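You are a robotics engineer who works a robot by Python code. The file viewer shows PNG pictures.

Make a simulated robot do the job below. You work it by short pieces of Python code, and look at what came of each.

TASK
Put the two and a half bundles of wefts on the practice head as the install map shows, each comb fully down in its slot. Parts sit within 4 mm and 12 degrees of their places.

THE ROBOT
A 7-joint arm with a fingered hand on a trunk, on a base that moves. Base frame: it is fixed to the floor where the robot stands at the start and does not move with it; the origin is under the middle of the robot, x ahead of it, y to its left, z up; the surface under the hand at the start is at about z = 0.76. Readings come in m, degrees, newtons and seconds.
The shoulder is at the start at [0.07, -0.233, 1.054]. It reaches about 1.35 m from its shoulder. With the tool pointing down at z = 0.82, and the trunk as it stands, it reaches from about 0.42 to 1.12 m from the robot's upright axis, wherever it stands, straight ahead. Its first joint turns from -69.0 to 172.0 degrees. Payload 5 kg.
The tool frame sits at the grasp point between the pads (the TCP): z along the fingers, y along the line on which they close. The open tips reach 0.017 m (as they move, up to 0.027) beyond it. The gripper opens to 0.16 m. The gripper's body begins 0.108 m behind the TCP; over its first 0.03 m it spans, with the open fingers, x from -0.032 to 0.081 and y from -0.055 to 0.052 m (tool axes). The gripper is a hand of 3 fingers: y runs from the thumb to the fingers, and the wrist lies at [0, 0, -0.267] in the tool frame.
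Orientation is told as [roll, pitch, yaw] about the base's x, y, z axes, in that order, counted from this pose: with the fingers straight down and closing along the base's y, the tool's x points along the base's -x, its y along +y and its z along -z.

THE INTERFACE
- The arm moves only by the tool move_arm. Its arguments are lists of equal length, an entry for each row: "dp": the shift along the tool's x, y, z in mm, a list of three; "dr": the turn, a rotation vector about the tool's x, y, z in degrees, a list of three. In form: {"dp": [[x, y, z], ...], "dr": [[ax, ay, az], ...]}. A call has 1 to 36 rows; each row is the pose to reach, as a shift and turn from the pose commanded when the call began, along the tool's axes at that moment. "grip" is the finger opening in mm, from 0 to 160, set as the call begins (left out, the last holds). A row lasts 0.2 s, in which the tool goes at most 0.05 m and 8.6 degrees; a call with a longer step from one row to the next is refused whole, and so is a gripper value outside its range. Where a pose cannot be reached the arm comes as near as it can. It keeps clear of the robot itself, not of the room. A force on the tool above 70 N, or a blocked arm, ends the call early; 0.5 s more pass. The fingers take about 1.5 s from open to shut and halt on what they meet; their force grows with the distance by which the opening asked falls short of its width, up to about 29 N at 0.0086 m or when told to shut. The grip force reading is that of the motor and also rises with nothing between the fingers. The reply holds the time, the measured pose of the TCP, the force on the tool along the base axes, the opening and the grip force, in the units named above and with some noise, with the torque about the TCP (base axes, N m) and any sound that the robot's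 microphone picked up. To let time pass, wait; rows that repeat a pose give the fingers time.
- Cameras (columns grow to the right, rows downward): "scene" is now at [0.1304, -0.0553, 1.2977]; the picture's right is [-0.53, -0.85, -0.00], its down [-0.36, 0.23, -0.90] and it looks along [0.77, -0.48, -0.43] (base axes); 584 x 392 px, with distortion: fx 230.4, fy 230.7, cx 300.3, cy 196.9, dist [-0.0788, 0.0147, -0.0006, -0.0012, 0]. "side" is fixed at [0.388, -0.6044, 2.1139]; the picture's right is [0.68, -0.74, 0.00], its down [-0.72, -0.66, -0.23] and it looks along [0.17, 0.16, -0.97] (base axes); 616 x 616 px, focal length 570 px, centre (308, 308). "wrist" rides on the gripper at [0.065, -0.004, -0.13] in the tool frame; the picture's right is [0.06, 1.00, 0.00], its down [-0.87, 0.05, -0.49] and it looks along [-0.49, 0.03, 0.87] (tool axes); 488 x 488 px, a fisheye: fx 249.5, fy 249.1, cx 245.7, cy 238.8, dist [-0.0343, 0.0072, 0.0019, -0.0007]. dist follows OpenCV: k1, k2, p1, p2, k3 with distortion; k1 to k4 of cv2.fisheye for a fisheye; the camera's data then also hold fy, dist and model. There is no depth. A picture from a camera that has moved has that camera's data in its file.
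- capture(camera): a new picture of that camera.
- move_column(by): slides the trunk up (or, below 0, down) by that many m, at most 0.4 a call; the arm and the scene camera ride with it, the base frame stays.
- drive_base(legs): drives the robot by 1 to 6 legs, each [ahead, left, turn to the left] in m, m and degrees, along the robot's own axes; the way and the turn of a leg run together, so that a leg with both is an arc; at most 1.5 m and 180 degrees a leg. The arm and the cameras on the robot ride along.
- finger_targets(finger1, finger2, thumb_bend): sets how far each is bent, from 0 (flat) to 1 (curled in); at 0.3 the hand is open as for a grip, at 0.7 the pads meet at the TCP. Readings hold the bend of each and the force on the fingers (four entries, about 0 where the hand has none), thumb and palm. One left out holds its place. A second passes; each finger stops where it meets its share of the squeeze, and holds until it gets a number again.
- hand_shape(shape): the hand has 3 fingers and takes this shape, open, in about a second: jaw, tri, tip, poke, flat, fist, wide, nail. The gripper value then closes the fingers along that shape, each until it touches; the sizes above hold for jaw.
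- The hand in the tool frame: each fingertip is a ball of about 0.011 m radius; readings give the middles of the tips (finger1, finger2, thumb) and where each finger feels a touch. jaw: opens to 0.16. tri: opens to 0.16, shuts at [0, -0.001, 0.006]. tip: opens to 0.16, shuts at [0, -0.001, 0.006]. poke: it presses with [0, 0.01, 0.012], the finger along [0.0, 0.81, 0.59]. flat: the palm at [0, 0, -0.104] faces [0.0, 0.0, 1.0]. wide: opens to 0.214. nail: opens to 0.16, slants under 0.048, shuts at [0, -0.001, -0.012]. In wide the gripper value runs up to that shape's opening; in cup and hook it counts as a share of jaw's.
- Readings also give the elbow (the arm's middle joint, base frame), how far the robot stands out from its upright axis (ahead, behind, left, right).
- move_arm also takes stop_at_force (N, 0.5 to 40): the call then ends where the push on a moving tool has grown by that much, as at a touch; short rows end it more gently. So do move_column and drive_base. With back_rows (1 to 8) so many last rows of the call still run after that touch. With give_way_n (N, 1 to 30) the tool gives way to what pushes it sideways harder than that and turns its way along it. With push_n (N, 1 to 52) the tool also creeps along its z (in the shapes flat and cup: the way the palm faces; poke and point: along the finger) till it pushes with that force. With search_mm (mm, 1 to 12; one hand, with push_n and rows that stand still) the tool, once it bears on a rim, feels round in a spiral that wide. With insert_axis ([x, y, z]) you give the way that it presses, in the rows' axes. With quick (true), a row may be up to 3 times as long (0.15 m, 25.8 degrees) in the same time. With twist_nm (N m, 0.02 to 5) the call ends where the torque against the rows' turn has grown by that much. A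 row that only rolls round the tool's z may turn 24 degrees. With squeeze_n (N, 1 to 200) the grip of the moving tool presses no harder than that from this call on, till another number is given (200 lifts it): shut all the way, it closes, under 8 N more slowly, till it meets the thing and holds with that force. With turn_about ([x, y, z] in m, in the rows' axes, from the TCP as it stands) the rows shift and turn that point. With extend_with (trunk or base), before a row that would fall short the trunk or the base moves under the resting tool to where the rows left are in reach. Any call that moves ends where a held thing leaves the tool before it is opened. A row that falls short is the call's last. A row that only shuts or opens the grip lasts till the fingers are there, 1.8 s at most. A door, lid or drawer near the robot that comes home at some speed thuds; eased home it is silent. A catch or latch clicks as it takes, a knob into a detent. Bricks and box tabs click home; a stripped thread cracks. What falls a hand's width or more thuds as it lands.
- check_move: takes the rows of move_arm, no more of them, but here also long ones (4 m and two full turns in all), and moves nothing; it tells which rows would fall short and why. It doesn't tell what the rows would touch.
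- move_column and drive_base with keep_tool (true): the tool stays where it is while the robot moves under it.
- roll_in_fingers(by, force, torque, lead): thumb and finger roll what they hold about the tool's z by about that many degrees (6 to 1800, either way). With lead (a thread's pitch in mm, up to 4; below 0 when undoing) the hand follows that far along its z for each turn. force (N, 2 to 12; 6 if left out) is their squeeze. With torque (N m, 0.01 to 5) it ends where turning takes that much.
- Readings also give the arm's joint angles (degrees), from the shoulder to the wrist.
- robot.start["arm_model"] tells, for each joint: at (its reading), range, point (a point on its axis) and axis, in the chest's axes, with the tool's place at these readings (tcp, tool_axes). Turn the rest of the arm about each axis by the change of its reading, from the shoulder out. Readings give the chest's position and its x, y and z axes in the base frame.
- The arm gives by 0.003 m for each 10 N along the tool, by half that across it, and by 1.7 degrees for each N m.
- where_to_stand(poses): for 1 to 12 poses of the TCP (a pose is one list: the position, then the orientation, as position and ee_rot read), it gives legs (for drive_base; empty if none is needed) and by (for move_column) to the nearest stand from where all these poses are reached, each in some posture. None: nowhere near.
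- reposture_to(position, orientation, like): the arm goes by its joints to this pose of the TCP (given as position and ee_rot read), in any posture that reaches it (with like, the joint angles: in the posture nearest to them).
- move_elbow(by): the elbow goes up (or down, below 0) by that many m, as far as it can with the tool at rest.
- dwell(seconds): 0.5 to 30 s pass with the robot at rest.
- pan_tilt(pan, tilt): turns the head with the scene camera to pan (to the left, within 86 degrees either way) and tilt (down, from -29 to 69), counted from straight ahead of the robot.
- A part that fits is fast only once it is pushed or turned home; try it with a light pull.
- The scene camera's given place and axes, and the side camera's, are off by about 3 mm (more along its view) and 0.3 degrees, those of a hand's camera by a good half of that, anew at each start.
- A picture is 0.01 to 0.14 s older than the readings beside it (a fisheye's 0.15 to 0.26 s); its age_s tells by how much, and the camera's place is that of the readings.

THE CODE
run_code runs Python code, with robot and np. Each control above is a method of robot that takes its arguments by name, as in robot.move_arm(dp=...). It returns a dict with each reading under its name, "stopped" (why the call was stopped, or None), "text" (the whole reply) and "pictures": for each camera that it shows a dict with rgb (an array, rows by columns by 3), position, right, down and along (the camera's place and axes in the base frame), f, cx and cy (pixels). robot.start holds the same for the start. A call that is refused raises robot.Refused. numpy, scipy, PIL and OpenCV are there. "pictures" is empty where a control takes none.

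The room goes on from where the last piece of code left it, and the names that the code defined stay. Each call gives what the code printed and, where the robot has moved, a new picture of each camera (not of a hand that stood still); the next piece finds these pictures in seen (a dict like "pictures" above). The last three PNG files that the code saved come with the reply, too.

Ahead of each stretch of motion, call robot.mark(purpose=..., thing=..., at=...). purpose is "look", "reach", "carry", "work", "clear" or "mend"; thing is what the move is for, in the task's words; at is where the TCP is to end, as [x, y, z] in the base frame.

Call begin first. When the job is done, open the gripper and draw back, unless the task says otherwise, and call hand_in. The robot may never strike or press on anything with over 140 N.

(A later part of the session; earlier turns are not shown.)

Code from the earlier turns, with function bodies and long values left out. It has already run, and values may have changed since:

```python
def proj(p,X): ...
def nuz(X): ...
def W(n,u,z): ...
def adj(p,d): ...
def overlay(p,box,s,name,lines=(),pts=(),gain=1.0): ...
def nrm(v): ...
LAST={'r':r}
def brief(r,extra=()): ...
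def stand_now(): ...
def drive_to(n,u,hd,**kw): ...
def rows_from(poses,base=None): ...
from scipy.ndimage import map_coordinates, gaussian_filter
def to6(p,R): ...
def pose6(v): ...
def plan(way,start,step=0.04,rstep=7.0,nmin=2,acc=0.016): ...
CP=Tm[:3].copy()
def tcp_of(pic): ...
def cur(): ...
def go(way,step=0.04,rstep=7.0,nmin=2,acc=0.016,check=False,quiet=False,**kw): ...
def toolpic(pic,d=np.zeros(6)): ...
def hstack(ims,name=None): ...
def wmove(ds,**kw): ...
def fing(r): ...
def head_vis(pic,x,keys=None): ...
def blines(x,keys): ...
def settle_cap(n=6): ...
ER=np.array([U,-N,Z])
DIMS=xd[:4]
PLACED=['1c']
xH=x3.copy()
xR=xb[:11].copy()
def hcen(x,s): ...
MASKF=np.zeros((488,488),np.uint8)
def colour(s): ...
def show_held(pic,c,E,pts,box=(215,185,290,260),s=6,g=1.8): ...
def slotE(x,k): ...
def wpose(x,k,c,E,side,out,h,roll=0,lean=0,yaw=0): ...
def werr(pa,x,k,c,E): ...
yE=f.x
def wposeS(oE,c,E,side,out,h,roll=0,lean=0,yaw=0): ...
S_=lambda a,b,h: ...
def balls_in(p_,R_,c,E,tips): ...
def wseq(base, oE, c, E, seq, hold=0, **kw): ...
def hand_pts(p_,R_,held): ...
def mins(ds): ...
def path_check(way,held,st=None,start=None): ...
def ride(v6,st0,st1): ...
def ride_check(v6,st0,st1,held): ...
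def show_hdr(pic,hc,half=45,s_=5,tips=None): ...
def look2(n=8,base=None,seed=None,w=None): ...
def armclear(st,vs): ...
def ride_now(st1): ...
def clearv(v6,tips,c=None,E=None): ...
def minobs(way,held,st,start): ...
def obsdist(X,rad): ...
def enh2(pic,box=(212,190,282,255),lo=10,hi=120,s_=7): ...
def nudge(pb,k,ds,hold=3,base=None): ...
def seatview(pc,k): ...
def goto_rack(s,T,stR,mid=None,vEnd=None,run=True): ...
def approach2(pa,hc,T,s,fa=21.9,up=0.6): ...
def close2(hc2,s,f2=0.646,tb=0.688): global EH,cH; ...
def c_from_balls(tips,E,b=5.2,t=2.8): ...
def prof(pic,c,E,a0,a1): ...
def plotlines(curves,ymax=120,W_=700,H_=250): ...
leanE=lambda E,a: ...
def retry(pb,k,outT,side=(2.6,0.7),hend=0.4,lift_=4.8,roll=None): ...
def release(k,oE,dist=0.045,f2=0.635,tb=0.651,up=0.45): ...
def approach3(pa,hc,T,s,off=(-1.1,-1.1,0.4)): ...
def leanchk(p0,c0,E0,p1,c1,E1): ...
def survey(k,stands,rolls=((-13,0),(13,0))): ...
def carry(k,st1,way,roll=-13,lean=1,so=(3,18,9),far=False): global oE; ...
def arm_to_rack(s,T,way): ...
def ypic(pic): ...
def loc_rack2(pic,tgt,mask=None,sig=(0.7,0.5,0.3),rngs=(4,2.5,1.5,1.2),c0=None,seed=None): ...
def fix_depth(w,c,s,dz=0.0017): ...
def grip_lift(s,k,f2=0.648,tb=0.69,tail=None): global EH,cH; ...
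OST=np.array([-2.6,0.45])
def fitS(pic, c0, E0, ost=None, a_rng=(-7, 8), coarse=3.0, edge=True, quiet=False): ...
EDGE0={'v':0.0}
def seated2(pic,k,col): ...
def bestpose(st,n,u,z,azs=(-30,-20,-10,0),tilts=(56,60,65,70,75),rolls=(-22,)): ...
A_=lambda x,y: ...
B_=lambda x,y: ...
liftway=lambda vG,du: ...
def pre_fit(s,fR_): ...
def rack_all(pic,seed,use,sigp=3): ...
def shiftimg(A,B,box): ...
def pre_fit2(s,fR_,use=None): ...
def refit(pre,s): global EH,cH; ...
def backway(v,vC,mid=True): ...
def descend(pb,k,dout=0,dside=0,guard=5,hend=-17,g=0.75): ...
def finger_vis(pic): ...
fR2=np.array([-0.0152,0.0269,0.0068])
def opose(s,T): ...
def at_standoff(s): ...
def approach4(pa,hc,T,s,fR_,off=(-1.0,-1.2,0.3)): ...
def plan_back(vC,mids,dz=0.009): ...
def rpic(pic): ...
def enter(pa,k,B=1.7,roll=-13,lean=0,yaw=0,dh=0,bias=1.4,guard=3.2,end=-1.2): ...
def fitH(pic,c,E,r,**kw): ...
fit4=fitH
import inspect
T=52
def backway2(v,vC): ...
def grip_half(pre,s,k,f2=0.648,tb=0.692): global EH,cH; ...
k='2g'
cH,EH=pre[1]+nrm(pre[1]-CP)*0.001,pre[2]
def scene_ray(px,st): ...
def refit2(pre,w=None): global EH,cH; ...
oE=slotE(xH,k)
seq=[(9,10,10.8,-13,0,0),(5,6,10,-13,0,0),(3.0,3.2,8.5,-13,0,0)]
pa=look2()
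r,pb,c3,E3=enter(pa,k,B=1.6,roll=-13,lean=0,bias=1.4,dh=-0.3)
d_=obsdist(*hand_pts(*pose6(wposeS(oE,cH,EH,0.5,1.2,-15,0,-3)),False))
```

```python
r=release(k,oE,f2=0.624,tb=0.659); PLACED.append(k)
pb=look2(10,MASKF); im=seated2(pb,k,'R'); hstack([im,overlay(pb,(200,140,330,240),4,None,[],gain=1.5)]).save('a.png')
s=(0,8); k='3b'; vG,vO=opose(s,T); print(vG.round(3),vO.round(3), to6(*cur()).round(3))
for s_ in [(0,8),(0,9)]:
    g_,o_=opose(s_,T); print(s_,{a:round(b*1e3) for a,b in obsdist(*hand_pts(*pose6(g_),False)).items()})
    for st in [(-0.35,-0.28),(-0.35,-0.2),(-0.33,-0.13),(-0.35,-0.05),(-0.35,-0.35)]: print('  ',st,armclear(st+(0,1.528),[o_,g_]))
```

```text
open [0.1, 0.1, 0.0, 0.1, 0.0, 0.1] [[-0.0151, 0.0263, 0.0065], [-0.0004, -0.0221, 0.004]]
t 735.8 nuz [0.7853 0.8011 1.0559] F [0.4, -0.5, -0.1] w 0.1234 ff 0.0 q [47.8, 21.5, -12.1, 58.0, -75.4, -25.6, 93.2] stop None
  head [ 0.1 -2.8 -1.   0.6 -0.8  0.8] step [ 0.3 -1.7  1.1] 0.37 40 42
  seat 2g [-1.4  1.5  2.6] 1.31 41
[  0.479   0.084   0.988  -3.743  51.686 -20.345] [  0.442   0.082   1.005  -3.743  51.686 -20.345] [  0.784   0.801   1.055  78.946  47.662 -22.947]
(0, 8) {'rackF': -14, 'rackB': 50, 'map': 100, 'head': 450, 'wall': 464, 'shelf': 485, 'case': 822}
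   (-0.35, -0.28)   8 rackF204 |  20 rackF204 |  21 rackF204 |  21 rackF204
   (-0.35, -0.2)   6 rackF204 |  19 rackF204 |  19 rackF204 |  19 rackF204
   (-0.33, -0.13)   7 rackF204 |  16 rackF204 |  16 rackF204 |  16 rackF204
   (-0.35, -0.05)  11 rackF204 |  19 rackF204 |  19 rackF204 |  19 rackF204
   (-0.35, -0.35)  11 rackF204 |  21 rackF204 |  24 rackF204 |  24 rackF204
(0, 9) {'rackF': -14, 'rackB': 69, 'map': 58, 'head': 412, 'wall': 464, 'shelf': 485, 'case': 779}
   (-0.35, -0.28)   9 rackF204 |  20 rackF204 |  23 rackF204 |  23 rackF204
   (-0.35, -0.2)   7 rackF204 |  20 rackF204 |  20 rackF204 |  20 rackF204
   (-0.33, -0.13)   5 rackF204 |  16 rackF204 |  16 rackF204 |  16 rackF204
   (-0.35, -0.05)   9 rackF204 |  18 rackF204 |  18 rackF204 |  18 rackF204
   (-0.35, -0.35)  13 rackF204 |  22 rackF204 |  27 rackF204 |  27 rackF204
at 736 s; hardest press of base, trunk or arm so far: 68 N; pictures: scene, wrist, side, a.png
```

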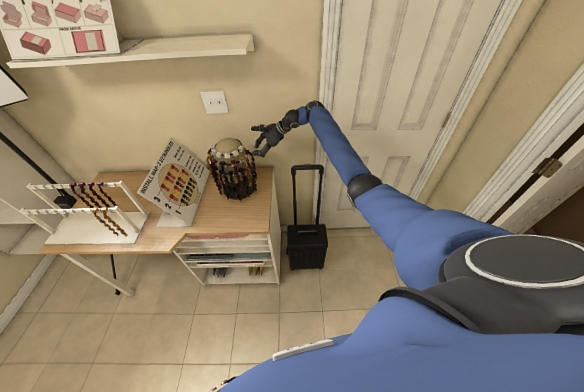

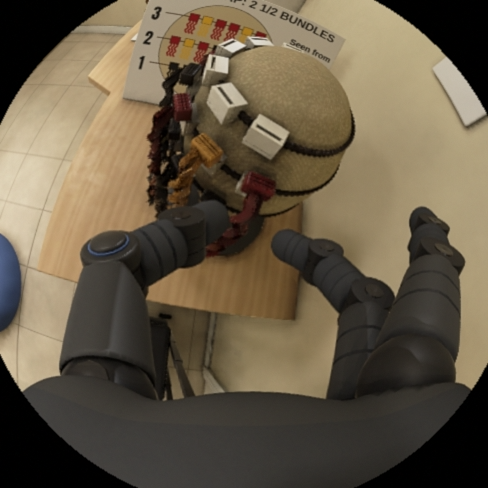

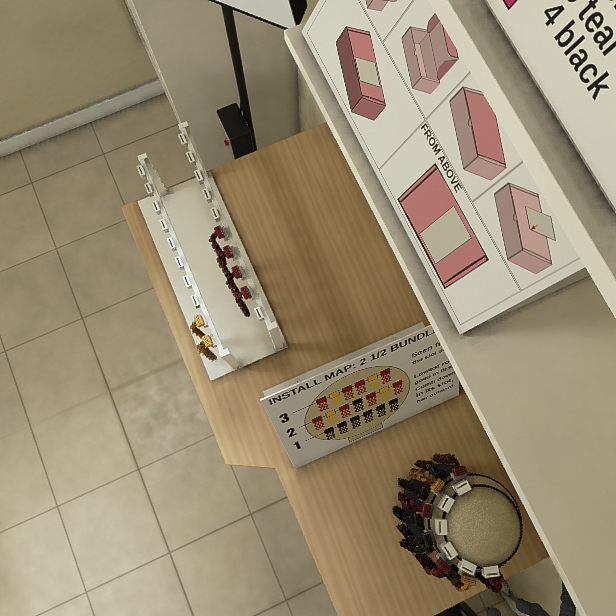

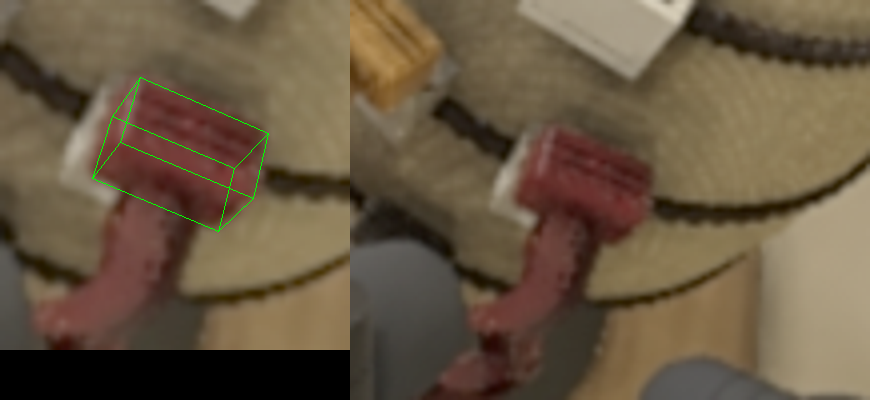

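```python
P0=list(PLACED); cand={'3a':[(0.08,-0.5,0),(0.0,-0.5,0),(-0.1,-0.5,0)],'3b':[(-0.05,-0.48,0),(-0.2,-0.4,0),(-0.3,-0.3,0),(-0.35,-0.2,0)],'3c':[(-0.35,-0.2,0),(-0.35,-0.1,0),(-0.35,0.0,0),(-0.35,-0.3,0)],'3d':[(-0.35,-0.1,0),(-0.35,0.1,0),(-0.35,0.3,0)],'3e':[(-0.35,0.4,0),(-0.35,0.6,0),(-0.35,0.7,0)],'3f':[(-0.3,0.9,0),(-0.27,1.0,0),(-0.33,0.8,0)]}
for k_ in cand:
    PLACED[:]=P0+[a for a in cand if a!=k_]; print(k_); survey(k_,cand[k_],rolls=((10,0),) if k_=='3a' else ((-13,0),))
PLACED[:]=P0
```

```text
3a
10 0 [  0.81    0.571   1.098 -81.489  51.272  -8.84 ]  53.3 h3c  |  12.7 h3b  |  27.3 3a   ||  45.7 h3c  |   3.6 3a   |   7.8 3a  
   (0.08, -0.5, 0)  28 rackB 66 |  35 rackB 93 |  13 wall117 |   8 shelf105
   (0.0, -0.5, 0)  25 rackB105 |  30 rackB117 |  18 wall117 |   5 shelf108
   (-0.1, -0.5, 0) -50 wall118 |   3 wall117 |   8 wall117 | -50 shelf113
3b
-13 0 [  0.772   0.578   1.095 -67.769  52.755 -38.086]  82.6 h3d  |  20.1 h3c  |  11.2 h3a  ||  45.7 h3d  |   3.6 3b   |   7.7 h3a 
   (-0.05, -0.48, 0)  45 rackB106 |  44 map143 |  30 map184 |   9 shelf193
   (-0.2, -0.4, 0)  32 rackB138 |  34 map152 |  29 map189 |   5 shelf192
   (-0.3, -0.3, 0)  22 rackB159 |  26 map156 |  27 map191 |   0 shelf190
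   (-0.35, -0.2, 0)  20 map166 |  24 map154 |  24 map185 |  -6 shelf186
3c
-13 0 [  0.734   0.612   1.095 -35.802  52.755 -38.086]  82.6 h3e  |  20.1 h3d  |  11.2 h3b  ||  45.7 h3e  |   3.6 3c   |   7.7 h3b 
   (-0.35, -0.2, 0)  38 map207 |  37 head210 |  36 head210 |  22 head210
   (-0.35, -0.1, 0)  41 map199 |  46 head210 |  32 head210 |  14 head210
   (-0.35, 0.0, 0)  36 map189 |  40 head210 |  26 head210 |   7 head210
   (-0.35, -0.3, 0)  20 head211 |  18 head211 |  17 head211 |  17 head211
3d
-13 0 [  0.72    0.66    1.095  -3.835  52.755 -38.086]  82.6 h3f  |  20.1 h3e  |  11.2 h3c  ||  45.7 h3f  |   3.6 3d   |   7.7 h3c 
   (-0.35, -0.1, 0)  23 head211 |  25 head211 |  29 head211 |  31 head211
   (-0.35, 0.1, 0)  21 head210 |  25 head210 |  32 head210 |  30 head210
   (-0.35, 0.3, 0)  26 head210 |  28 head210 |  31 head210 |  18 head210
3e
-13 0 [  0.733   0.709   1.095  28.133  52.755 -38.086]  83.0 h3f  |  20.1 h3f  |  11.2 h3d  ||  54.2 h3f  |   3.6 3e   |   7.7 h3d 
   (-0.35, 0.4, 0)   2 head210 |  12 head210 |  22 head210 |  34 head210
   (-0.35, 0.6, 0)  10 head210 |  18 head210 |  28 head210 |  31 head210
   (-0.35, 0.7, 0)  16 head210 |  22 head210 |  30 head210 |  27 head210
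3f
-13 0 [  0.771   0.743   1.095  60.1    52.755 -38.086]  96.3 head |  23.5 3f   |  11.2 h3e  ||  72.8 head |   3.6 3f   |   7.7 h3e 
   (-0.3, 0.9, 0)   4 shelf174 |  11 shelf151 |  21 shelf136 |  32 shelf131
   (-0.27, 1.0, 0)   9 shelf176 |  16 shelf153 |  24 shelf138 |  35 shelf132
   (-0.33, 0.8, 0)   1 shelf173 |   8 shelf150 |  17 shelf134 |  29 shelf129
at 736 s; hardest press of base, trunk or arm so far: 68 N; pictures: none, as the robot has not moved
```

```python
s=(0,8); k='3e'; vG,vO=opose(s,T)
stR=(-0.355,-0.1,0,1.528); st0=stand_now()
vEnd=np.r_[0.412,vG[1]-0.003,1.03,vG[3:]]; vC=ride(vEnd,stR,st0); print(vC.round(3))
way=[[0.735,0.89,1.075,62,50,-22],vC]
path_check(way,False); print(minobs(way,False,st0,to6(*cur()))); ride_check(vC,st0,stR,False); print(armclear(stR,[vEnd,vO,vG]))
P_=plan(way,to6(*cur())); print(min(clearv(v,LAST['r']['fingertips']) for v in P_))
```

```text
[  0.494   1.194   1.03   -3.743  51.686 -20.345]
  hand {'head': 33} arm [{}, {}, {}] margin [ 4. 11. 14. 14.  7.] best 14.0
{'head': [33, 50, 77, 112, 148, 185, 221, 257, 293, 329, 365, 401, 433, 454, 466, 471]}
  ride hand {'rackF': 35} arm {} ends [  0.412   0.081   1.03   -3.743  51.686 -20.345]
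  9 rackF204 |  14 rackF204 |  14 rackF204 |  14 rackF204
(np.float64(39.0), '2:h2g')
at 736 s; hardest press of base, trunk or arm so far: 68 N; pictures: none, as the robot has not moved
```

```python
robot.mark(purpose='reach',thing='yellow weft on the rack',at=[float(x) for x in W(*vG[:3])])
r=go(way,check=True,step=0.045)
assert ride_now(stR)>0.03
r=drive_to(*stR[:3])
r=go([vO],check=True)
pa,hc=at_standoff(s)
```

```text
t 739.6 nuz [0.4944 1.1957 1.0313] F [-0.4, 0.5, -0.2] w 0.123 ff 0.1 q [-13.1, 45.9, -16.7, 130.6, 34.3, -72.3, 102.7] stop None
   rows 16 err [0.3 2.7 1.2 0.1 0.2 0. ]
  ride arm (real elbow) {}
t 745.7 nuz [0.4206 0.0859 1.0304] F [0.2, 0.7, 0.3] w 0.123 ff 0.0 q [-13.2, 45.7, -16.2, 130.5, 33.4, -72.5, 103.1] stop None
stand [-0.348 -0.098 -0.2    1.531]
t 747.5 nuz [0.4423 0.0829 1.0058] F [0.5, -0.7, -0.6] w 0.123 ff 0.1 q [-12.5, 42.4, -14.4, 126.6, 28.2, -69.8, 104.8] stop None
   rows 4 err [-1.6  0.2  0.5  0.2  0.   0.2]
  rack [0.9 2.2 4.6 0.4 1.2 0.1] [-0.6  1.9 -0.5] 0.96 5
[0.4831 0.0908 0.9825] [[0.0158, 0.115, -0.007], [-0.0151, 0.0263, 0.0065], [-0.0004, -0.0221, 0.004]]
[array([19.1, 45.9, 22.7]), array([-32.1,  46.8,  22.1])]
at 748 s; hardest press of base, trunk or arm so far: 68 N; pictures: scene, wrist, side, a.png
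```

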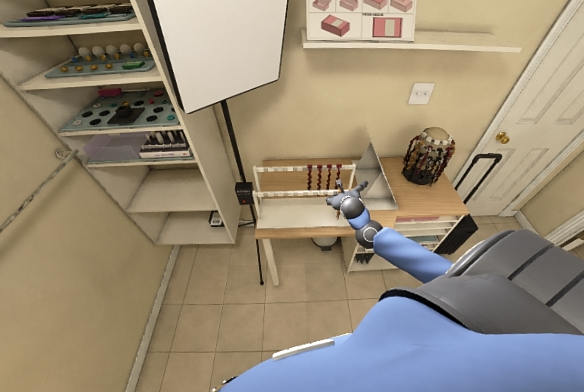

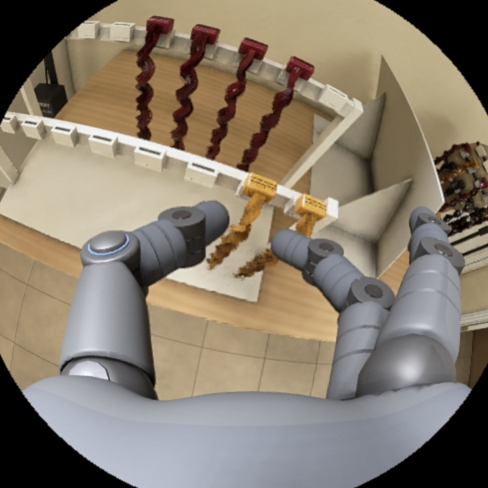

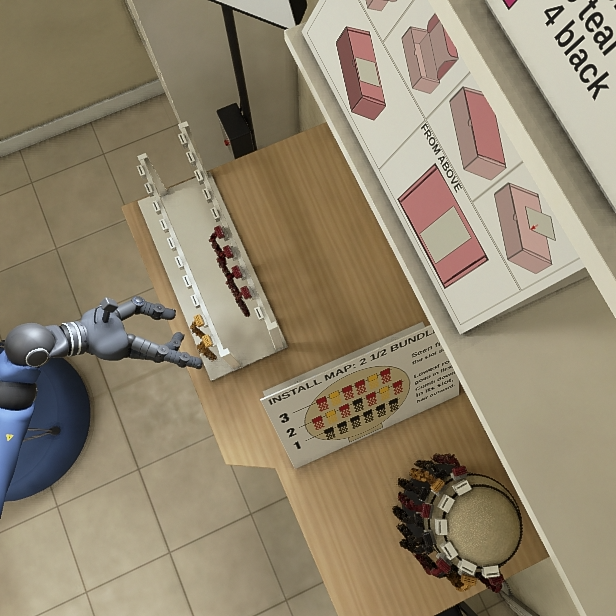

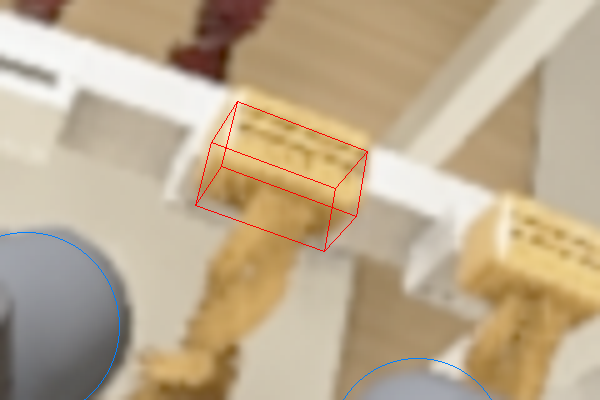

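```python
print(OST,EDGE0)
w=settle_cap(10); p0=adj(w,np.array([-2,0.5,1.5,0.1,0.3,0.2])); p_,R_=tcp_of(p0)
out=[]
for s_ in [(0,8),(0,9)]:
    c0=R_.T@(hcen(xR,s_)-p_); cs,Es=fitS(w,c0,ER@R_,coarse=4,edge=s_==s); d=ER@(R_@(cs-c0))*1e3; print(s_,d.round(1)); out.append((cs,Es))
hcY=p_+R_@out[0][0]; print(nuz(hcY).round(4), nuz(hcen(xR,s)).round(4))
print(balls_in(p_,R_,hcY,ER,[fR2,LAST['r']['fingertips'][2]]))
show_hdr(p0,hcY,tips=LAST['r']['fingertips']).save('a.png')
pq=rack_all(w,np.r_[-2,0.5,1.5,0.1,0.3,0.2],[(1,5),(1,6),(1,7),(1,8)])
```

```text
[-2.6   0.45] {'v': 0.0}
  stitch fit [0.0077 0.0106 0.0513] [1.3 0.5 0. ] contrast -72.6
(0, 8) [ 1.2  0.6 -0.1]
  stitch fit [-0.006   0.0525  0.0537] [0.  0.6 0. ] contrast -62.6
(0, 9) [-0.   0.5 -0.4]
[0.4845 0.0926 0.9829] [0.485  0.0914 0.983 ]
[array([19.6, 46.9, 20.1]), array([-31.6,  47.9,  19.5])]
[-0.9  0.1  1.9  0.3  0.5  0.7] 0.59 [45, 46, 53, 49]
at 748 s; hardest press of base, trunk or arm so far: 68 N; pictures: a.png
```

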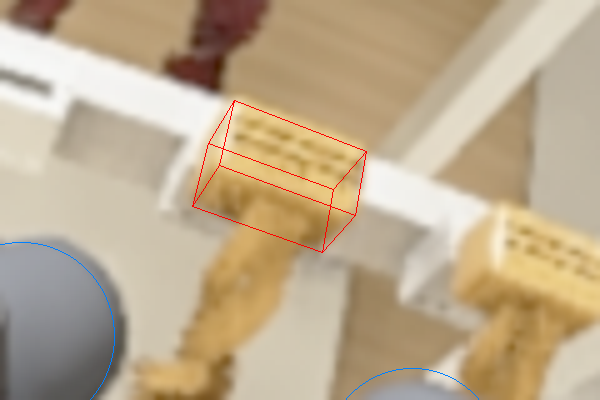

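```python
pa,hc=p0,hcY
pre=approach4(pa,hc,T,s,fR2,off=(-1.2,-1.6,0.3))
print(nuz(np.array(LAST['r']['elbow'])))
```

```text
t 749.0 nuz [0.4814 0.0832 0.9878] F [-3.7, -0.3, 1.9] w 0.1227 ff 1.5 q [-9.8, 39.7, -12.0, 121.4, 21.2, -67.7, 107.8] stop None
  ff [0.1, 2.8, 0.0, 0.1, 0.5, 0.0]
  stitch fit [-0.0017  0.0087  0.0097] [ 1.4  -1.65  0.  ] contrast -100.2
  depth corrections [3.3]
  stitch fit [-0.0031  0.0092  0.0127] [ 0.2 -0.1  0. ] contrast -100.6
  balls [array([19.3, 10.2,  4.3]), array([-30.7,  10. ,   3.1])]
[-0.0864  0.4316  1.0965]
at 749 s; hardest press of base, trunk or arm so far: 68 N; pictures: scene, wrist, side, a.png
```

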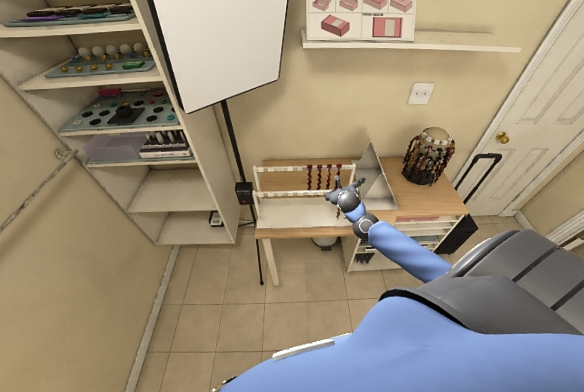

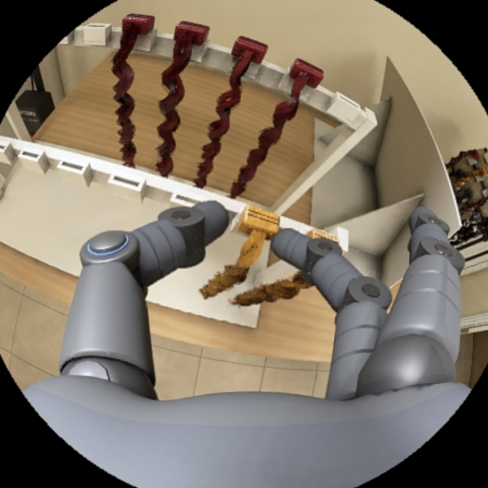

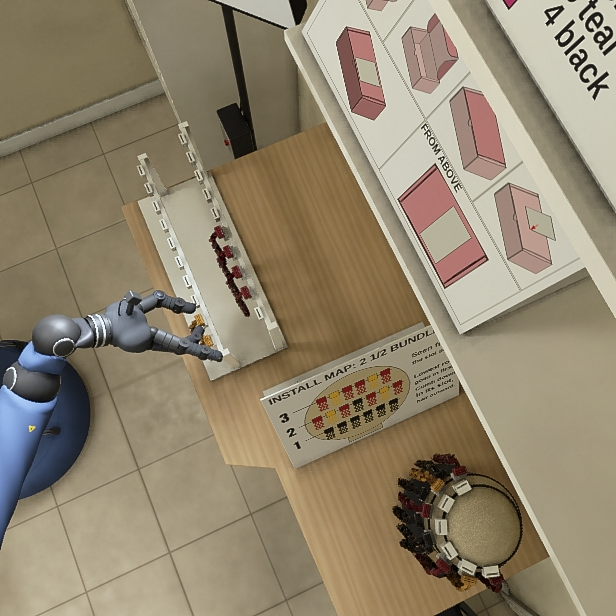

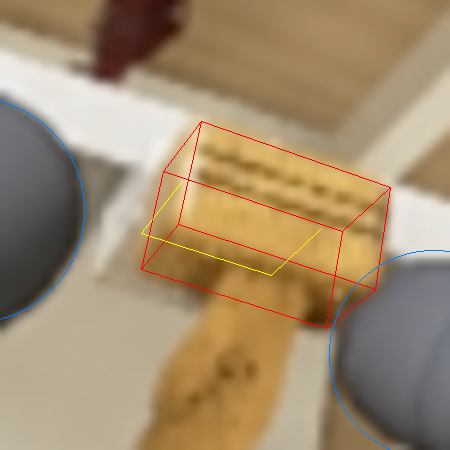

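```python
wa,ca,Ea,im=pre
pq=rack_all(wa,np.r_[-1,0.3,1.7,0.2,0.4,0.6],[(1,5),(1,6),(1,7),(1,8)])
p2,R2=tcp_of(pq); cW=R2.T@(hcY-p2); vd=nrm(ca-CP); print(cW.round(4),ca.round(4),'depth',((cW-ca)@vd*1e3).round(1))
c2=ca+vd*((cW-ca)@vd); print(balls_in(np.zeros(3),np.eye(3),c2,Ea,[fR2,LAST['r']['fingertips'][2]]))
print(LAST['r']['touch'], nuz(cur()[0]))
```

```text
[-0.2  0.4  4.7  0.8  1.6  0.7] 0.61 [53, 58, 62, 62]
[-0.0057  0.0096  0.0119] [-0.0031  0.0092  0.0127] depth 0.5
[array([19.2, 10.4,  4.7]), array([-30.8,  10.2,   3.6])]
[None, [-0.0118, 0.0215, 0.0083], [-0.0011, -0.0245, 0.0183]] [0.4814 0.0825 0.9894]
at 749 s; hardest press of base, trunk or arm so far: 68 N; pictures: none, as the robot has not moved
```

```python
r=wmove([S_(1.8,-0.3,0.5),S_(2.2,-1.5,0.6)]); print(r['finger forces'],r['touch'])
pre=pre_fit2(s,fR2)
```

```text
t 750.4 nuz [0.4822 0.0854 0.9897] F [-3.0, 1.3, 2.5] w 0.1236 ff 2.3 q [-10.1, 39.5, -11.4, 121.4, 20.5, -67.5, 108.0] stop None
[0.1, 4.7, 0.1, 0.1, 0.0, 0.1] [None, [-0.0136, 0.0308, 0.0061], None]
  stitch fit [-0.0026  0.0065  0.0094] [-0.5  -0.25 -2.  ] contrast -103.5
  depth corrections [1.1]
  stitch fit [-0.0031  0.0067  0.0104] [ 0.1  -0.05 -2.  ] contrast -103.7
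  balls [array([21.6,  8.8,  3.1]), array([-29.7,   6.6,   3.2])]
at 750 s; hardest press of base, trunk or arm so far: 68 N; pictures: scene, wrist, side, a.png
```

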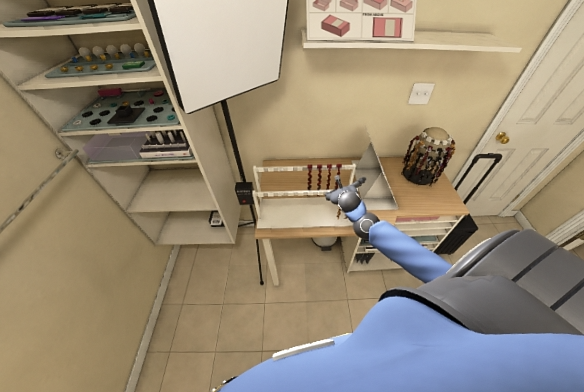

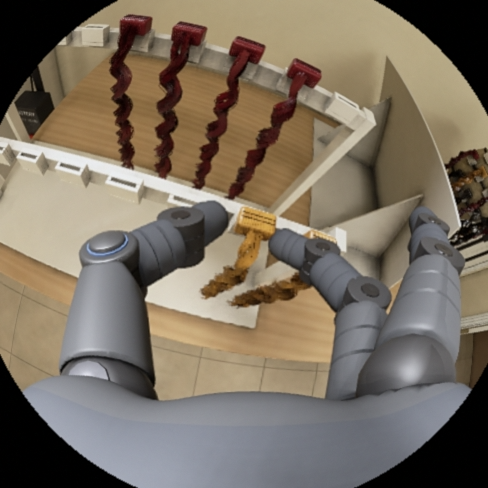

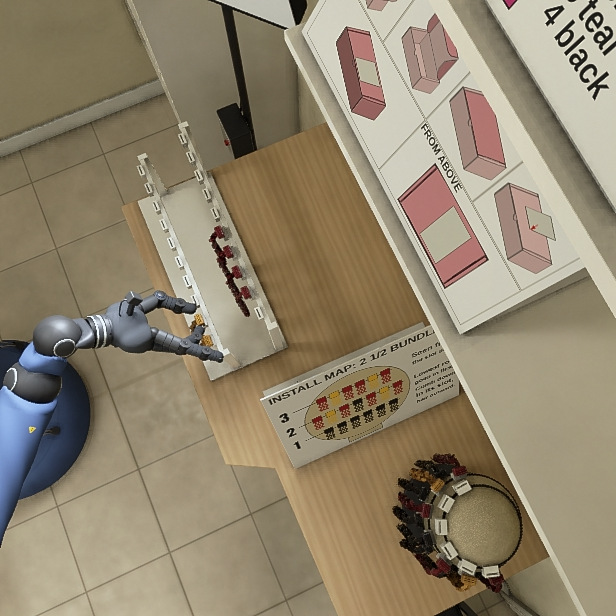

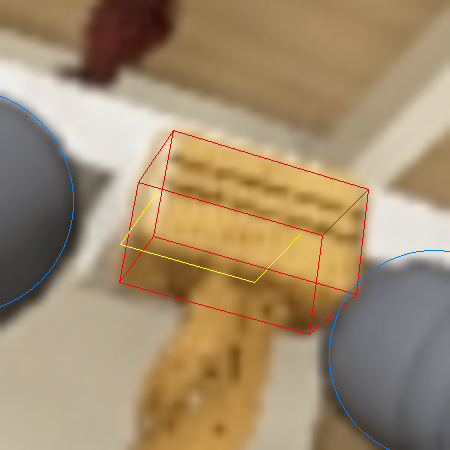

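```python
st1=(-0.35,0.6,0,1.528); st0=stand_now()
def frontway(v,vC):
    n,u,z,az,T_,ro=v
    return [[n,u,z+0.008,az,T_,ro],[n-0.006,u,z+0.018,az,T_,ro],[n-0.025,u+0.15*(vC[1]-u),z+0.036,az+0.2*(vC[3]-az),T_+0.3*(vC[4]-T_),ro+0.2*(vC[5]-ro)],list(vC)]
vC=np.array([0.42,0.085,1.075,0,54,-23]); v=to6(*cur())+[0,0,0.009,0,0,0]
path_check(frontway(v,vC),True,start=v); ride_check(vC,st0,st1,True)
r=grip_half(pre,s,k)
r=go(frontway(to6(*cur()),vC),check=True,step=0.03,acc=0.008); fing(r)
w=refit(pre,s)
```

```text
hand {'rackF': -12, 'rackB': 48} arm [{}, {}, {}] margin [ 9. 11. 11. 11. 11.] best 11.0
  ride hand {'rackF': 41} arm {} ends [  0.418   0.78    1.075   0.2    54.    -23.   ]
    {'finger forces': [0.1, 12.7, 0.1, 0.0, 10.7, 0.0], 'fingertips': [[0.0158, 0.115, -0.007], [-0.0146, 0.0241, 0.0078], [0.0, -0.0137, 0.0047]]}
  F nuz [-1.8  0.   1.7] mean [-3.2 -0.2  2. ] [0.1, 0.63, 0.69]
t 753.5 nuz [0.4845 0.086  0.9968] F [-0.6, 0.2, 0.6] w 0.1156 ff 10.7 q [-10.0, 39.0, -9.9, 121.9, 18.4, -68.2, 108.5] stop None
    {'finger forces': [0.1, 10.6, 0.1, 0.0, 10.6, 0.0], 'fingertips': [[0.0158, 0.115, -0.007], [-0.0146, 0.0241, 0.0078], [0.0, -0.0137, 0.0047]]}
  F nuz [-0.6  0.1  0.6]
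t 756.4 nuz [0.4189 0.0851 1.0746] F [-0.4, -0.2, 0.3] w 0.1154 ff 10.0 q [-16.7, 43.0, -5.9, 134.3, 16.3, -72.0, 107.3] stop None
   rows 9 err [-1.3 -0.9 -0.4 -0.1 -0.1 -0.2]
    {'finger forces': [0.0, 9.8, 0.0, 0.0, 10.0, 0.0], 'fingertips': [[0.0158, 0.115, -0.007], [-0.0146, 0.0241, 0.0078], [0.0, -0.0137, 0.0047]]}
  stitch fit [-0.002   0.0032  0.0109] [-2.7 -0.2  4. ] contrast -108.0
  balls [array([22.9,  7.2,  3.4]), array([-17.7,   7.6,   5.2])]
at 757 s; hardest press of base, trunk or arm so far: 68 N; pictures: scene, wrist, side, a.png, b.png
```

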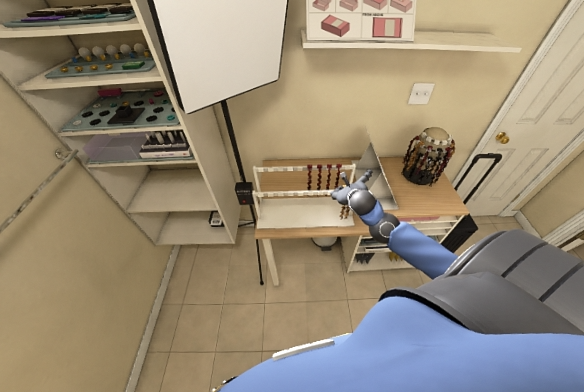

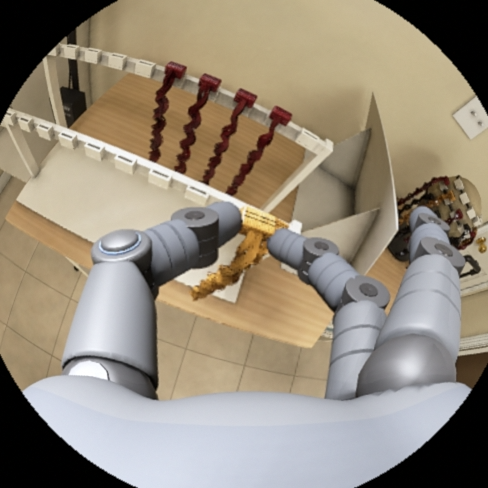

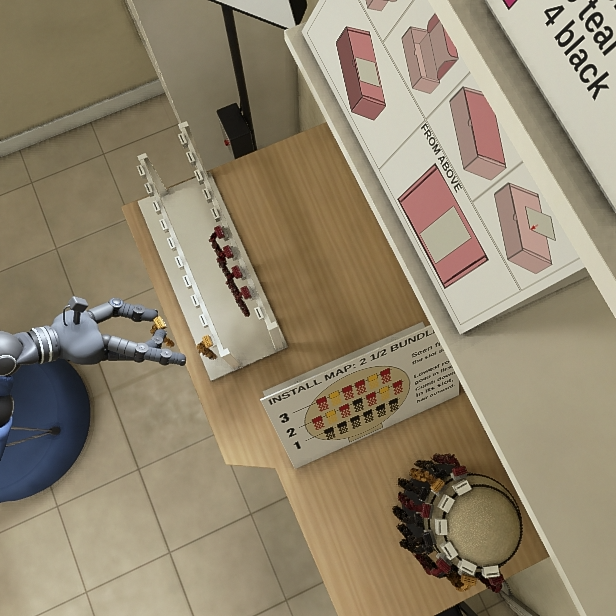

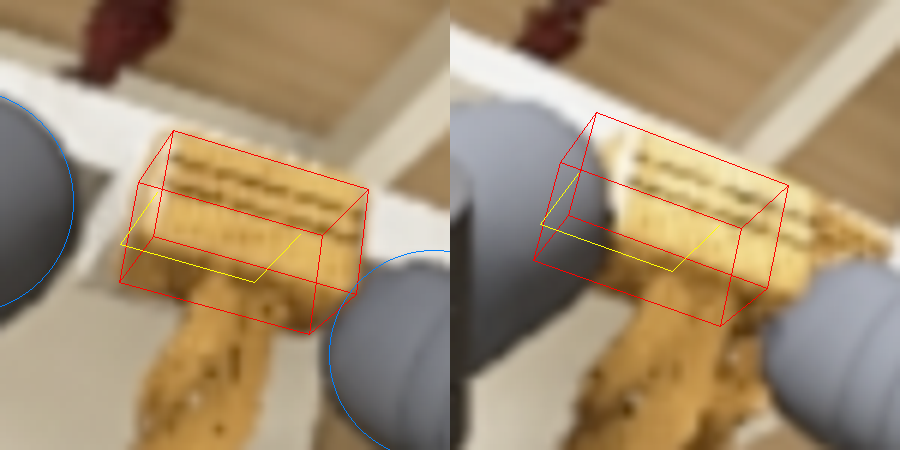

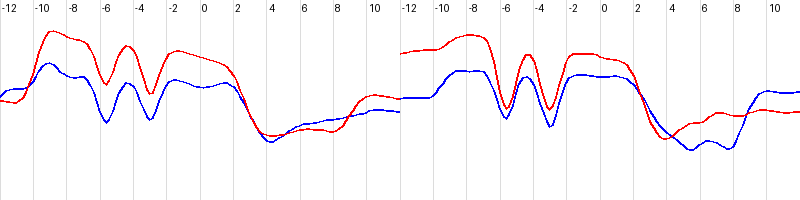

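```python
oE=slotE(xH,k)
assert ride_now(st1)>0.03
r=drive_to(*st1[:3]); fing(r)
w=refit(pre,s)
pa=look2(seed=[-2,-1,0,0,-0.2,0.5],w=w); print(werr(pa,xH,k,cH,EH))
```

```text
ride arm (real elbow) {}
t 762.0 nuz [0.4254 0.78   1.0749] F [-0.6, 0.6, -0.2] w 0.1154 ff 9.4 q [-16.6, 43.1, -6.1, 134.3, 16.9, -71.9, 106.9] stop None
stand [-0.343  0.605  0.5    1.531]
    {'finger forces': [0.0, 9.9, 0.0, 0.0, 10.0, 0.0], 'fingertips': [[0.0158, 0.115, -0.007], [-0.0146, 0.0241, 0.0078], [0.0, -0.0137, 0.0047]]}
  stitch fit [-0.0029  0.0069  0.0102] [ 1.3 -0.1  3.5] contrast -94.1
  balls [array([19. ,  6.8,  2.6]), array([-21.5,   6.9,   4.5])]
  head [-1.9 -2.9  0.3 -0.1 -0.1  0.5] step [ 0.1 -1.9  0.3] 0.49 38 38
[-146.5  289.1  -21.6   -2.7    1.7  -35.5]
at 763 s; hardest press of base, trunk or arm so far: 68 N; pictures: scene, wrist, side, a.png, b.png
```

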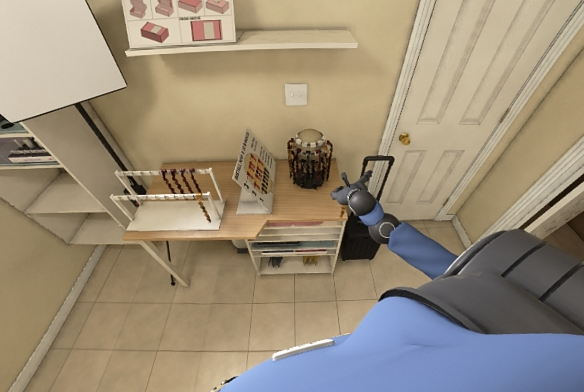

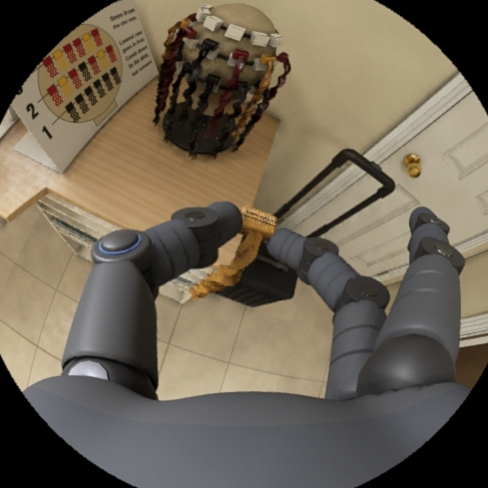

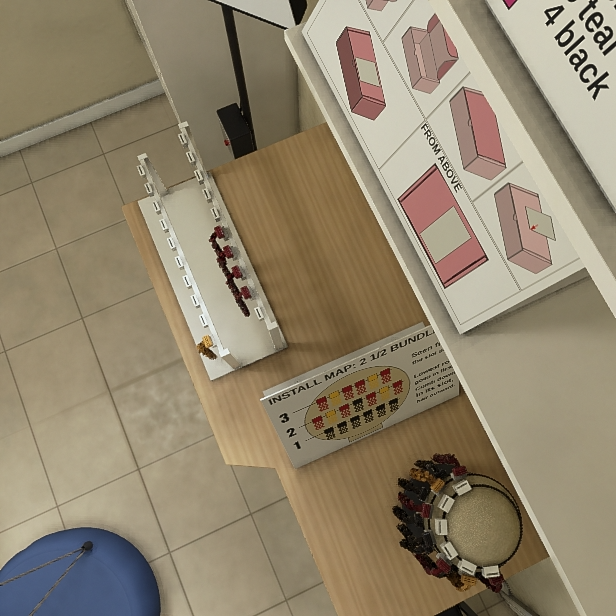

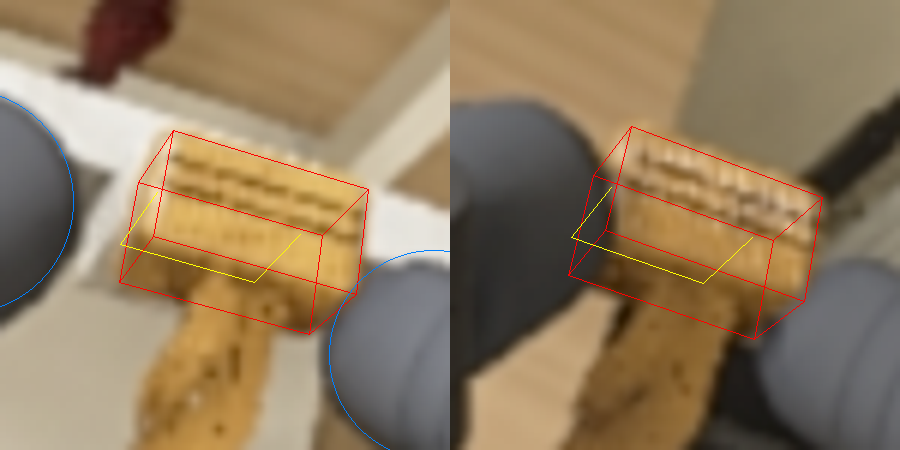

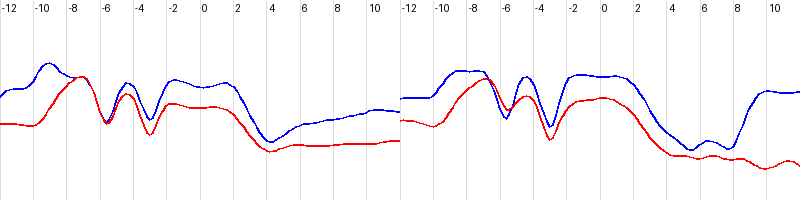

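```python
def to_standoff(pa,k,roll=-13,lean=0,so=(3,6,10.5),yaw=0,lim=4,fr=0.22,step=0.04):
    e=werr(pa,xH,k,cH,EH); sd=so[0]*np.sign(-roll)
    vM=wpose(xH,k,cH,EH,sd+fr*(e[0]-sd),max(38,0.4*e[1]),so[2]+max(8,fr*(e[2]-so[2])),roll+0.2*(e[3]-roll),lean,yaw+0.2*(e[5]-yaw)); vS=wpose(xH,k,cH,EH,sd,so[1],so[2],roll,lean,yaw)
    P_=plan([vM,vS],to6(*tcp_of(pa)),step); cl=[clearv(v,LAST['r']['fingertips'],cH,EH) for v in P_]; print('  clear',min(cl)); print('  arm',armclear(stand_now(),P_))
    print('  hand',mins([obsdist(*hand_pts(*pose6(v),True)) for v in P_]))
    if min(cl)[0]<lim: raise RuntimeError('too close')
    dp,dr=rows_from([pose6(v) for v in P_],tcp_of(pa)); c_=robot.check_move(dp=dp,dr=dr)
    if 'would fall short' in c_: print(c_['text']); raise RuntimeError('would fall short')
    r=robot.move_arm(dp=dp,dr=dr); LAST['r']=r; brief(r); fing(r)
    pa=look2(); print(werr(pa,xH,k,cH,EH))
    c,E,pts=fit4(pa,cH,EH,r,sw=0.5,dark=colour(s)!='Y'); print(werr(pa,xH,k,c,E))
    hstack([show_held(pa,cH,EH,pts,g=1.2 if colour(s)=='Y' else 1.8), overlay(pa,(170,150,320,300),3,None,blines(xH,head_vis(pa,xH)) ,gain=1.3)]).save('a.png')
    return pa
pa=to_standoff(pa,k,roll=-13,lean=0,so=(3,6,11))
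```

```text
clear (np.float64(26.0), 'T:3e')
  arm   8 head228 |  11 head228 |  11 head228 |  11 head229
  hand {'head': -11}
t 766.3 nuz [0.7323 0.7158 1.1065] F [-0.5, 0.7, 0.0] w 0.1153 ff 8.9 q [20.6, 45.0, -5.7, 95.7, -46.3, -38.2, 117.8] stop None
    {'finger forces': [0.0, 9.5, 0.0, 0.0, 9.8, 0.0], 'fingertips': [[0.0158, 0.115, -0.007], [-0.0146, 0.0241, 0.0078], [0.0001, -0.0138, 0.0041]]}
  head [-1.3 -0.9 -1.  -0.2 -0.2  0.5] step [ 0.7  2.  -1.3] 0.4 28 30
[  2.6   5.7  11.6 -13.1   0.1  -0.1]
  stitch fit [-0.0026  0.0064  0.0104] [-0.6 -0.3 -0.5] contrast -68.9
[  2.1   5.4  11.5 -13.3  -0.1   0.3]
at 766 s; hardest press of base, trunk or arm so far: 68 N; pictures: scene, wrist, side, a.png
```

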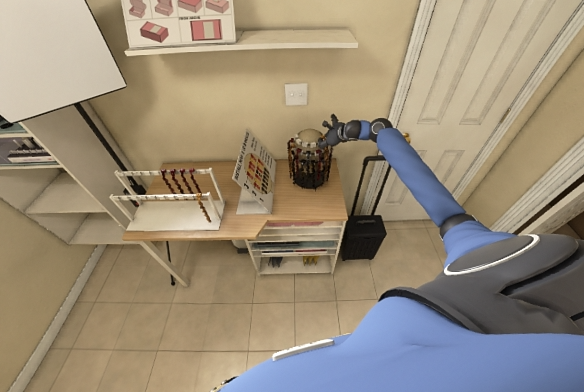

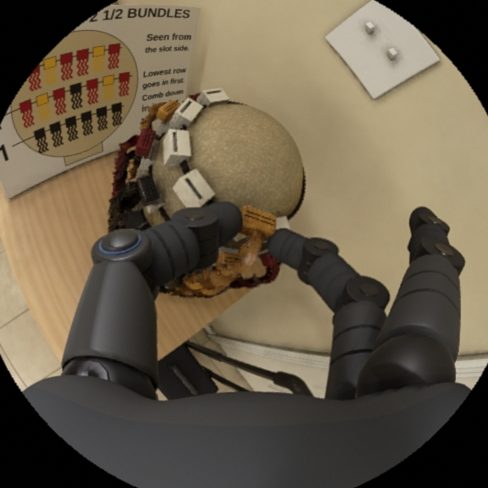

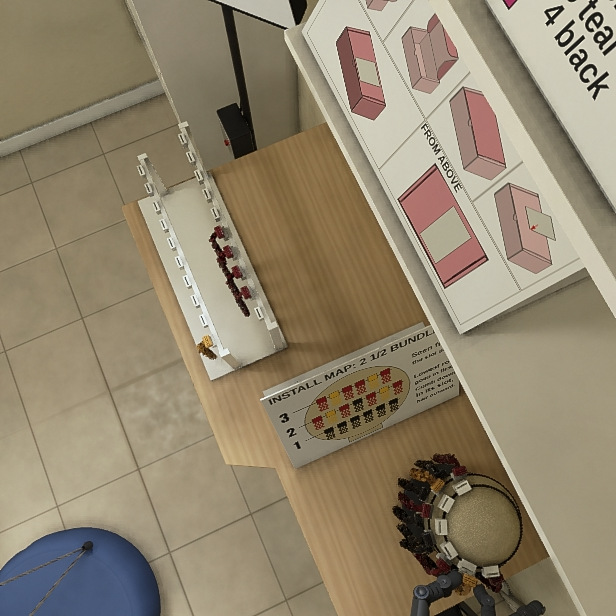

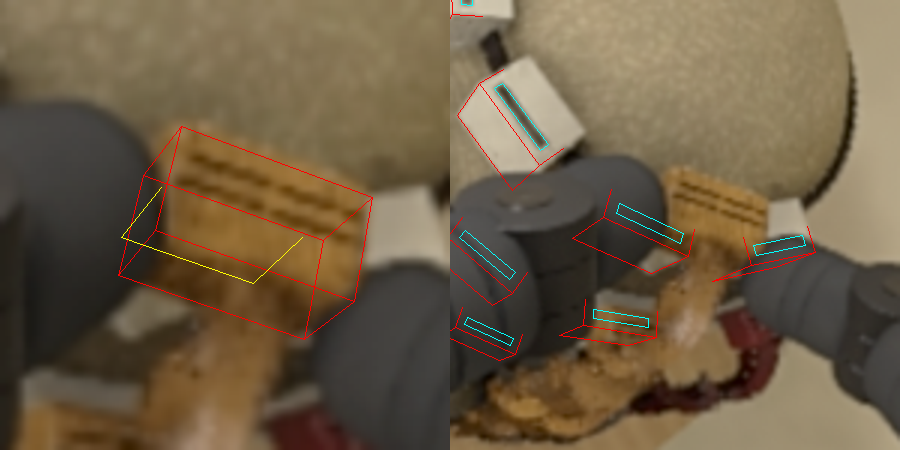

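```python
REF=[('3e-so',pa)]
cH,EH,_=fit4(pa,cH,EH,LAST['r'])
r,pb,c3,E3=enter(pa,k,B=1.4,roll=-13,lean=0,bias=1.4,dh=-0.3)
print(yE,xH)
```

```text
stitch fit [-0.0026  0.0064  0.0104] [-0.6 -0.3 -0.5] contrast -68.9
  clear (np.float64(16.5), 'T:3d')
t 768.4 F [-0.21  0.98  1.3 ]  ff 10.1 9.7 tips [[25.7, 7.3], [-13.0, 3.5]] stopped in row 8: the force on the tool changed by as much as was asked; the commanded pose now lies on the row's line, as far along as the tool got
  head [-2.1 -0.7 -0.3 -0.3 -0.3  0.5] step [-0.8  0.1  0.7] 0.57 29 30
[  2.8   2.6   3.2 -13.1   0.3   0.2]
  stitch fit [-0.0026  0.0069  0.0103] [ 0.5 -0.1  0. ] contrast -68.6
[  3.2   2.5   3.4 -13.1   0.3   0.2]
[0.0863 0.1075 0.9875] [ 0.8115  0.6611 -7.0947  0.9607  1.0225  1.0678  0.0895  0.0891  0.0769 29.9996 30.0654 31.9673  0.0251  0.0041  0.0188  0.0192  0.0029]
at 770 s; hardest press of base, trunk or arm so far: 68 N; pictures: scene, wrist, side, a.png
```

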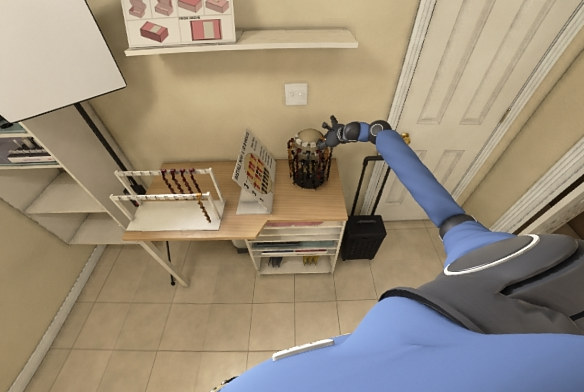

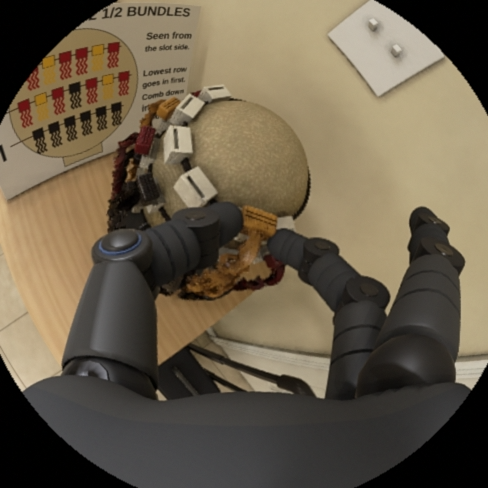

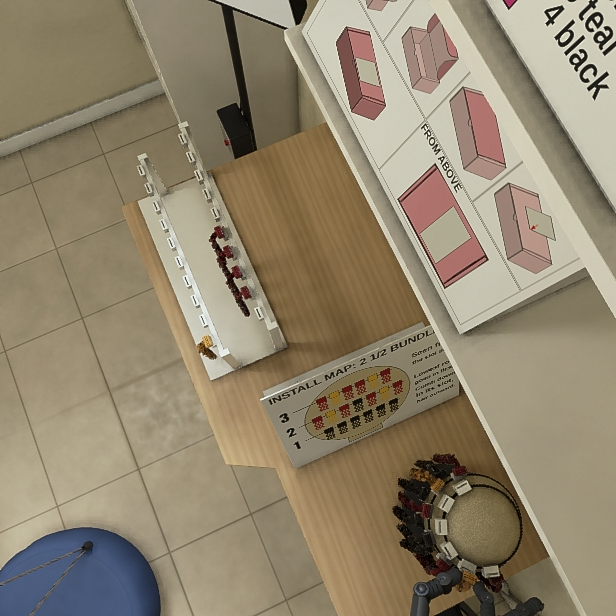

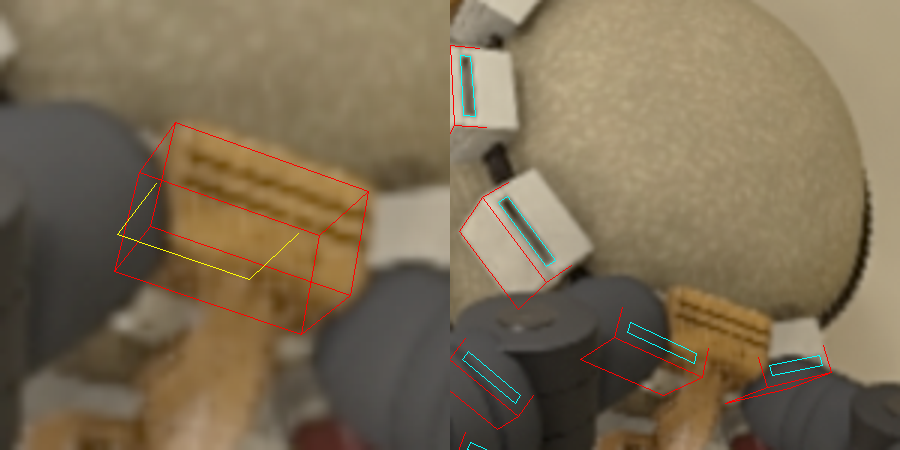

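```python
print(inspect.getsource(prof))
def botedge(pic,c,E,a0,a1,pol=1):
    # place of the lower front edge against the model's, along the picture's down direction (mm)
    tp=toolpic(pic); rgb=pic['rgb'].astype(float); vd=nrm(c-CP); dn=nrm(np.cross(vd,E[0])); dn*=np.sign(dn@E[1]); w_,d_,h_,rho=DIMS
    ts=np.arange(-4,4.01,0.1); out=[]
    for a in np.linspace(a0,a1,6):
        X=c+np.array([a*1e-3,d_/2-rho,-h_/2+rho])@E+dn*rho
        q=proj(tp,[X+dn*t*1e-3 for t in ts]); out.append(np.stack([map_coordinates(rgb[...,ch],[q[:,1],q[:,0]],order=3) for ch in range(3)],-1))
    return ts,np.mean(out,0)
cs0,Es0=out[0]
ims=[]
for a0,a1 in [(-8.5,-6.5),(7,9)]:
    L=[]
    for (p_,c_,E_),col in zip([(p0,cs0,Es0),(pre[0],pre[1],pre[2]),(pb,c3,E3),(pa,cH,EH)],['green','blue','red','orange']):
        ts,v=botedge(p_,c_,E_,a0,a1); g=v[:,2]; gd=np.gradient(gaussian_filter(g,3)); j=gd.argmax(); print(a0,col,round(ts[j],2),round(gd[j]*10,1))
        L.append((np.interp(np.linspace(-12,12,len(prof(p_,c_,E_,0,1))),ts*3,g),col))
    ims.append(plotlines(L,200,400,200))
hstack(ims).save('a.png')
hstack([show_held(p0,cs0,Es0,np.zeros((0,2)),g=1.0),enh2(pb,hi=160),enh2(pa,hi=160)]).save('b.png')
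```

```text
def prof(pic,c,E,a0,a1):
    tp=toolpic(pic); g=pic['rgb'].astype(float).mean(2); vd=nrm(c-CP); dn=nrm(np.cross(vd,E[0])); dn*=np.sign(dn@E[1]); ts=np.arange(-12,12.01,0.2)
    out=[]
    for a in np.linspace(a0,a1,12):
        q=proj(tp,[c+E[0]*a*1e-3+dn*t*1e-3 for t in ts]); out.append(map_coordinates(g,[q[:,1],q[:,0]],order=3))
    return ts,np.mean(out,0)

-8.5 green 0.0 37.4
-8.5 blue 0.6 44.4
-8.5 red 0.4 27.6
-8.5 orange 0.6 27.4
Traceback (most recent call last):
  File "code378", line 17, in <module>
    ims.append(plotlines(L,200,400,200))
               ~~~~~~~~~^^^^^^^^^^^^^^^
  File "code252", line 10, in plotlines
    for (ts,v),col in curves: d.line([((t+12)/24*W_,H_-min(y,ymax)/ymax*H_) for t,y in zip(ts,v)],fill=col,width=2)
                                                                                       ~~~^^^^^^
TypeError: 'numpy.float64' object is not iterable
at 770 s; hardest press of base, trunk or arm so far: 68 N; pictures: none, as the robot has not moved
```

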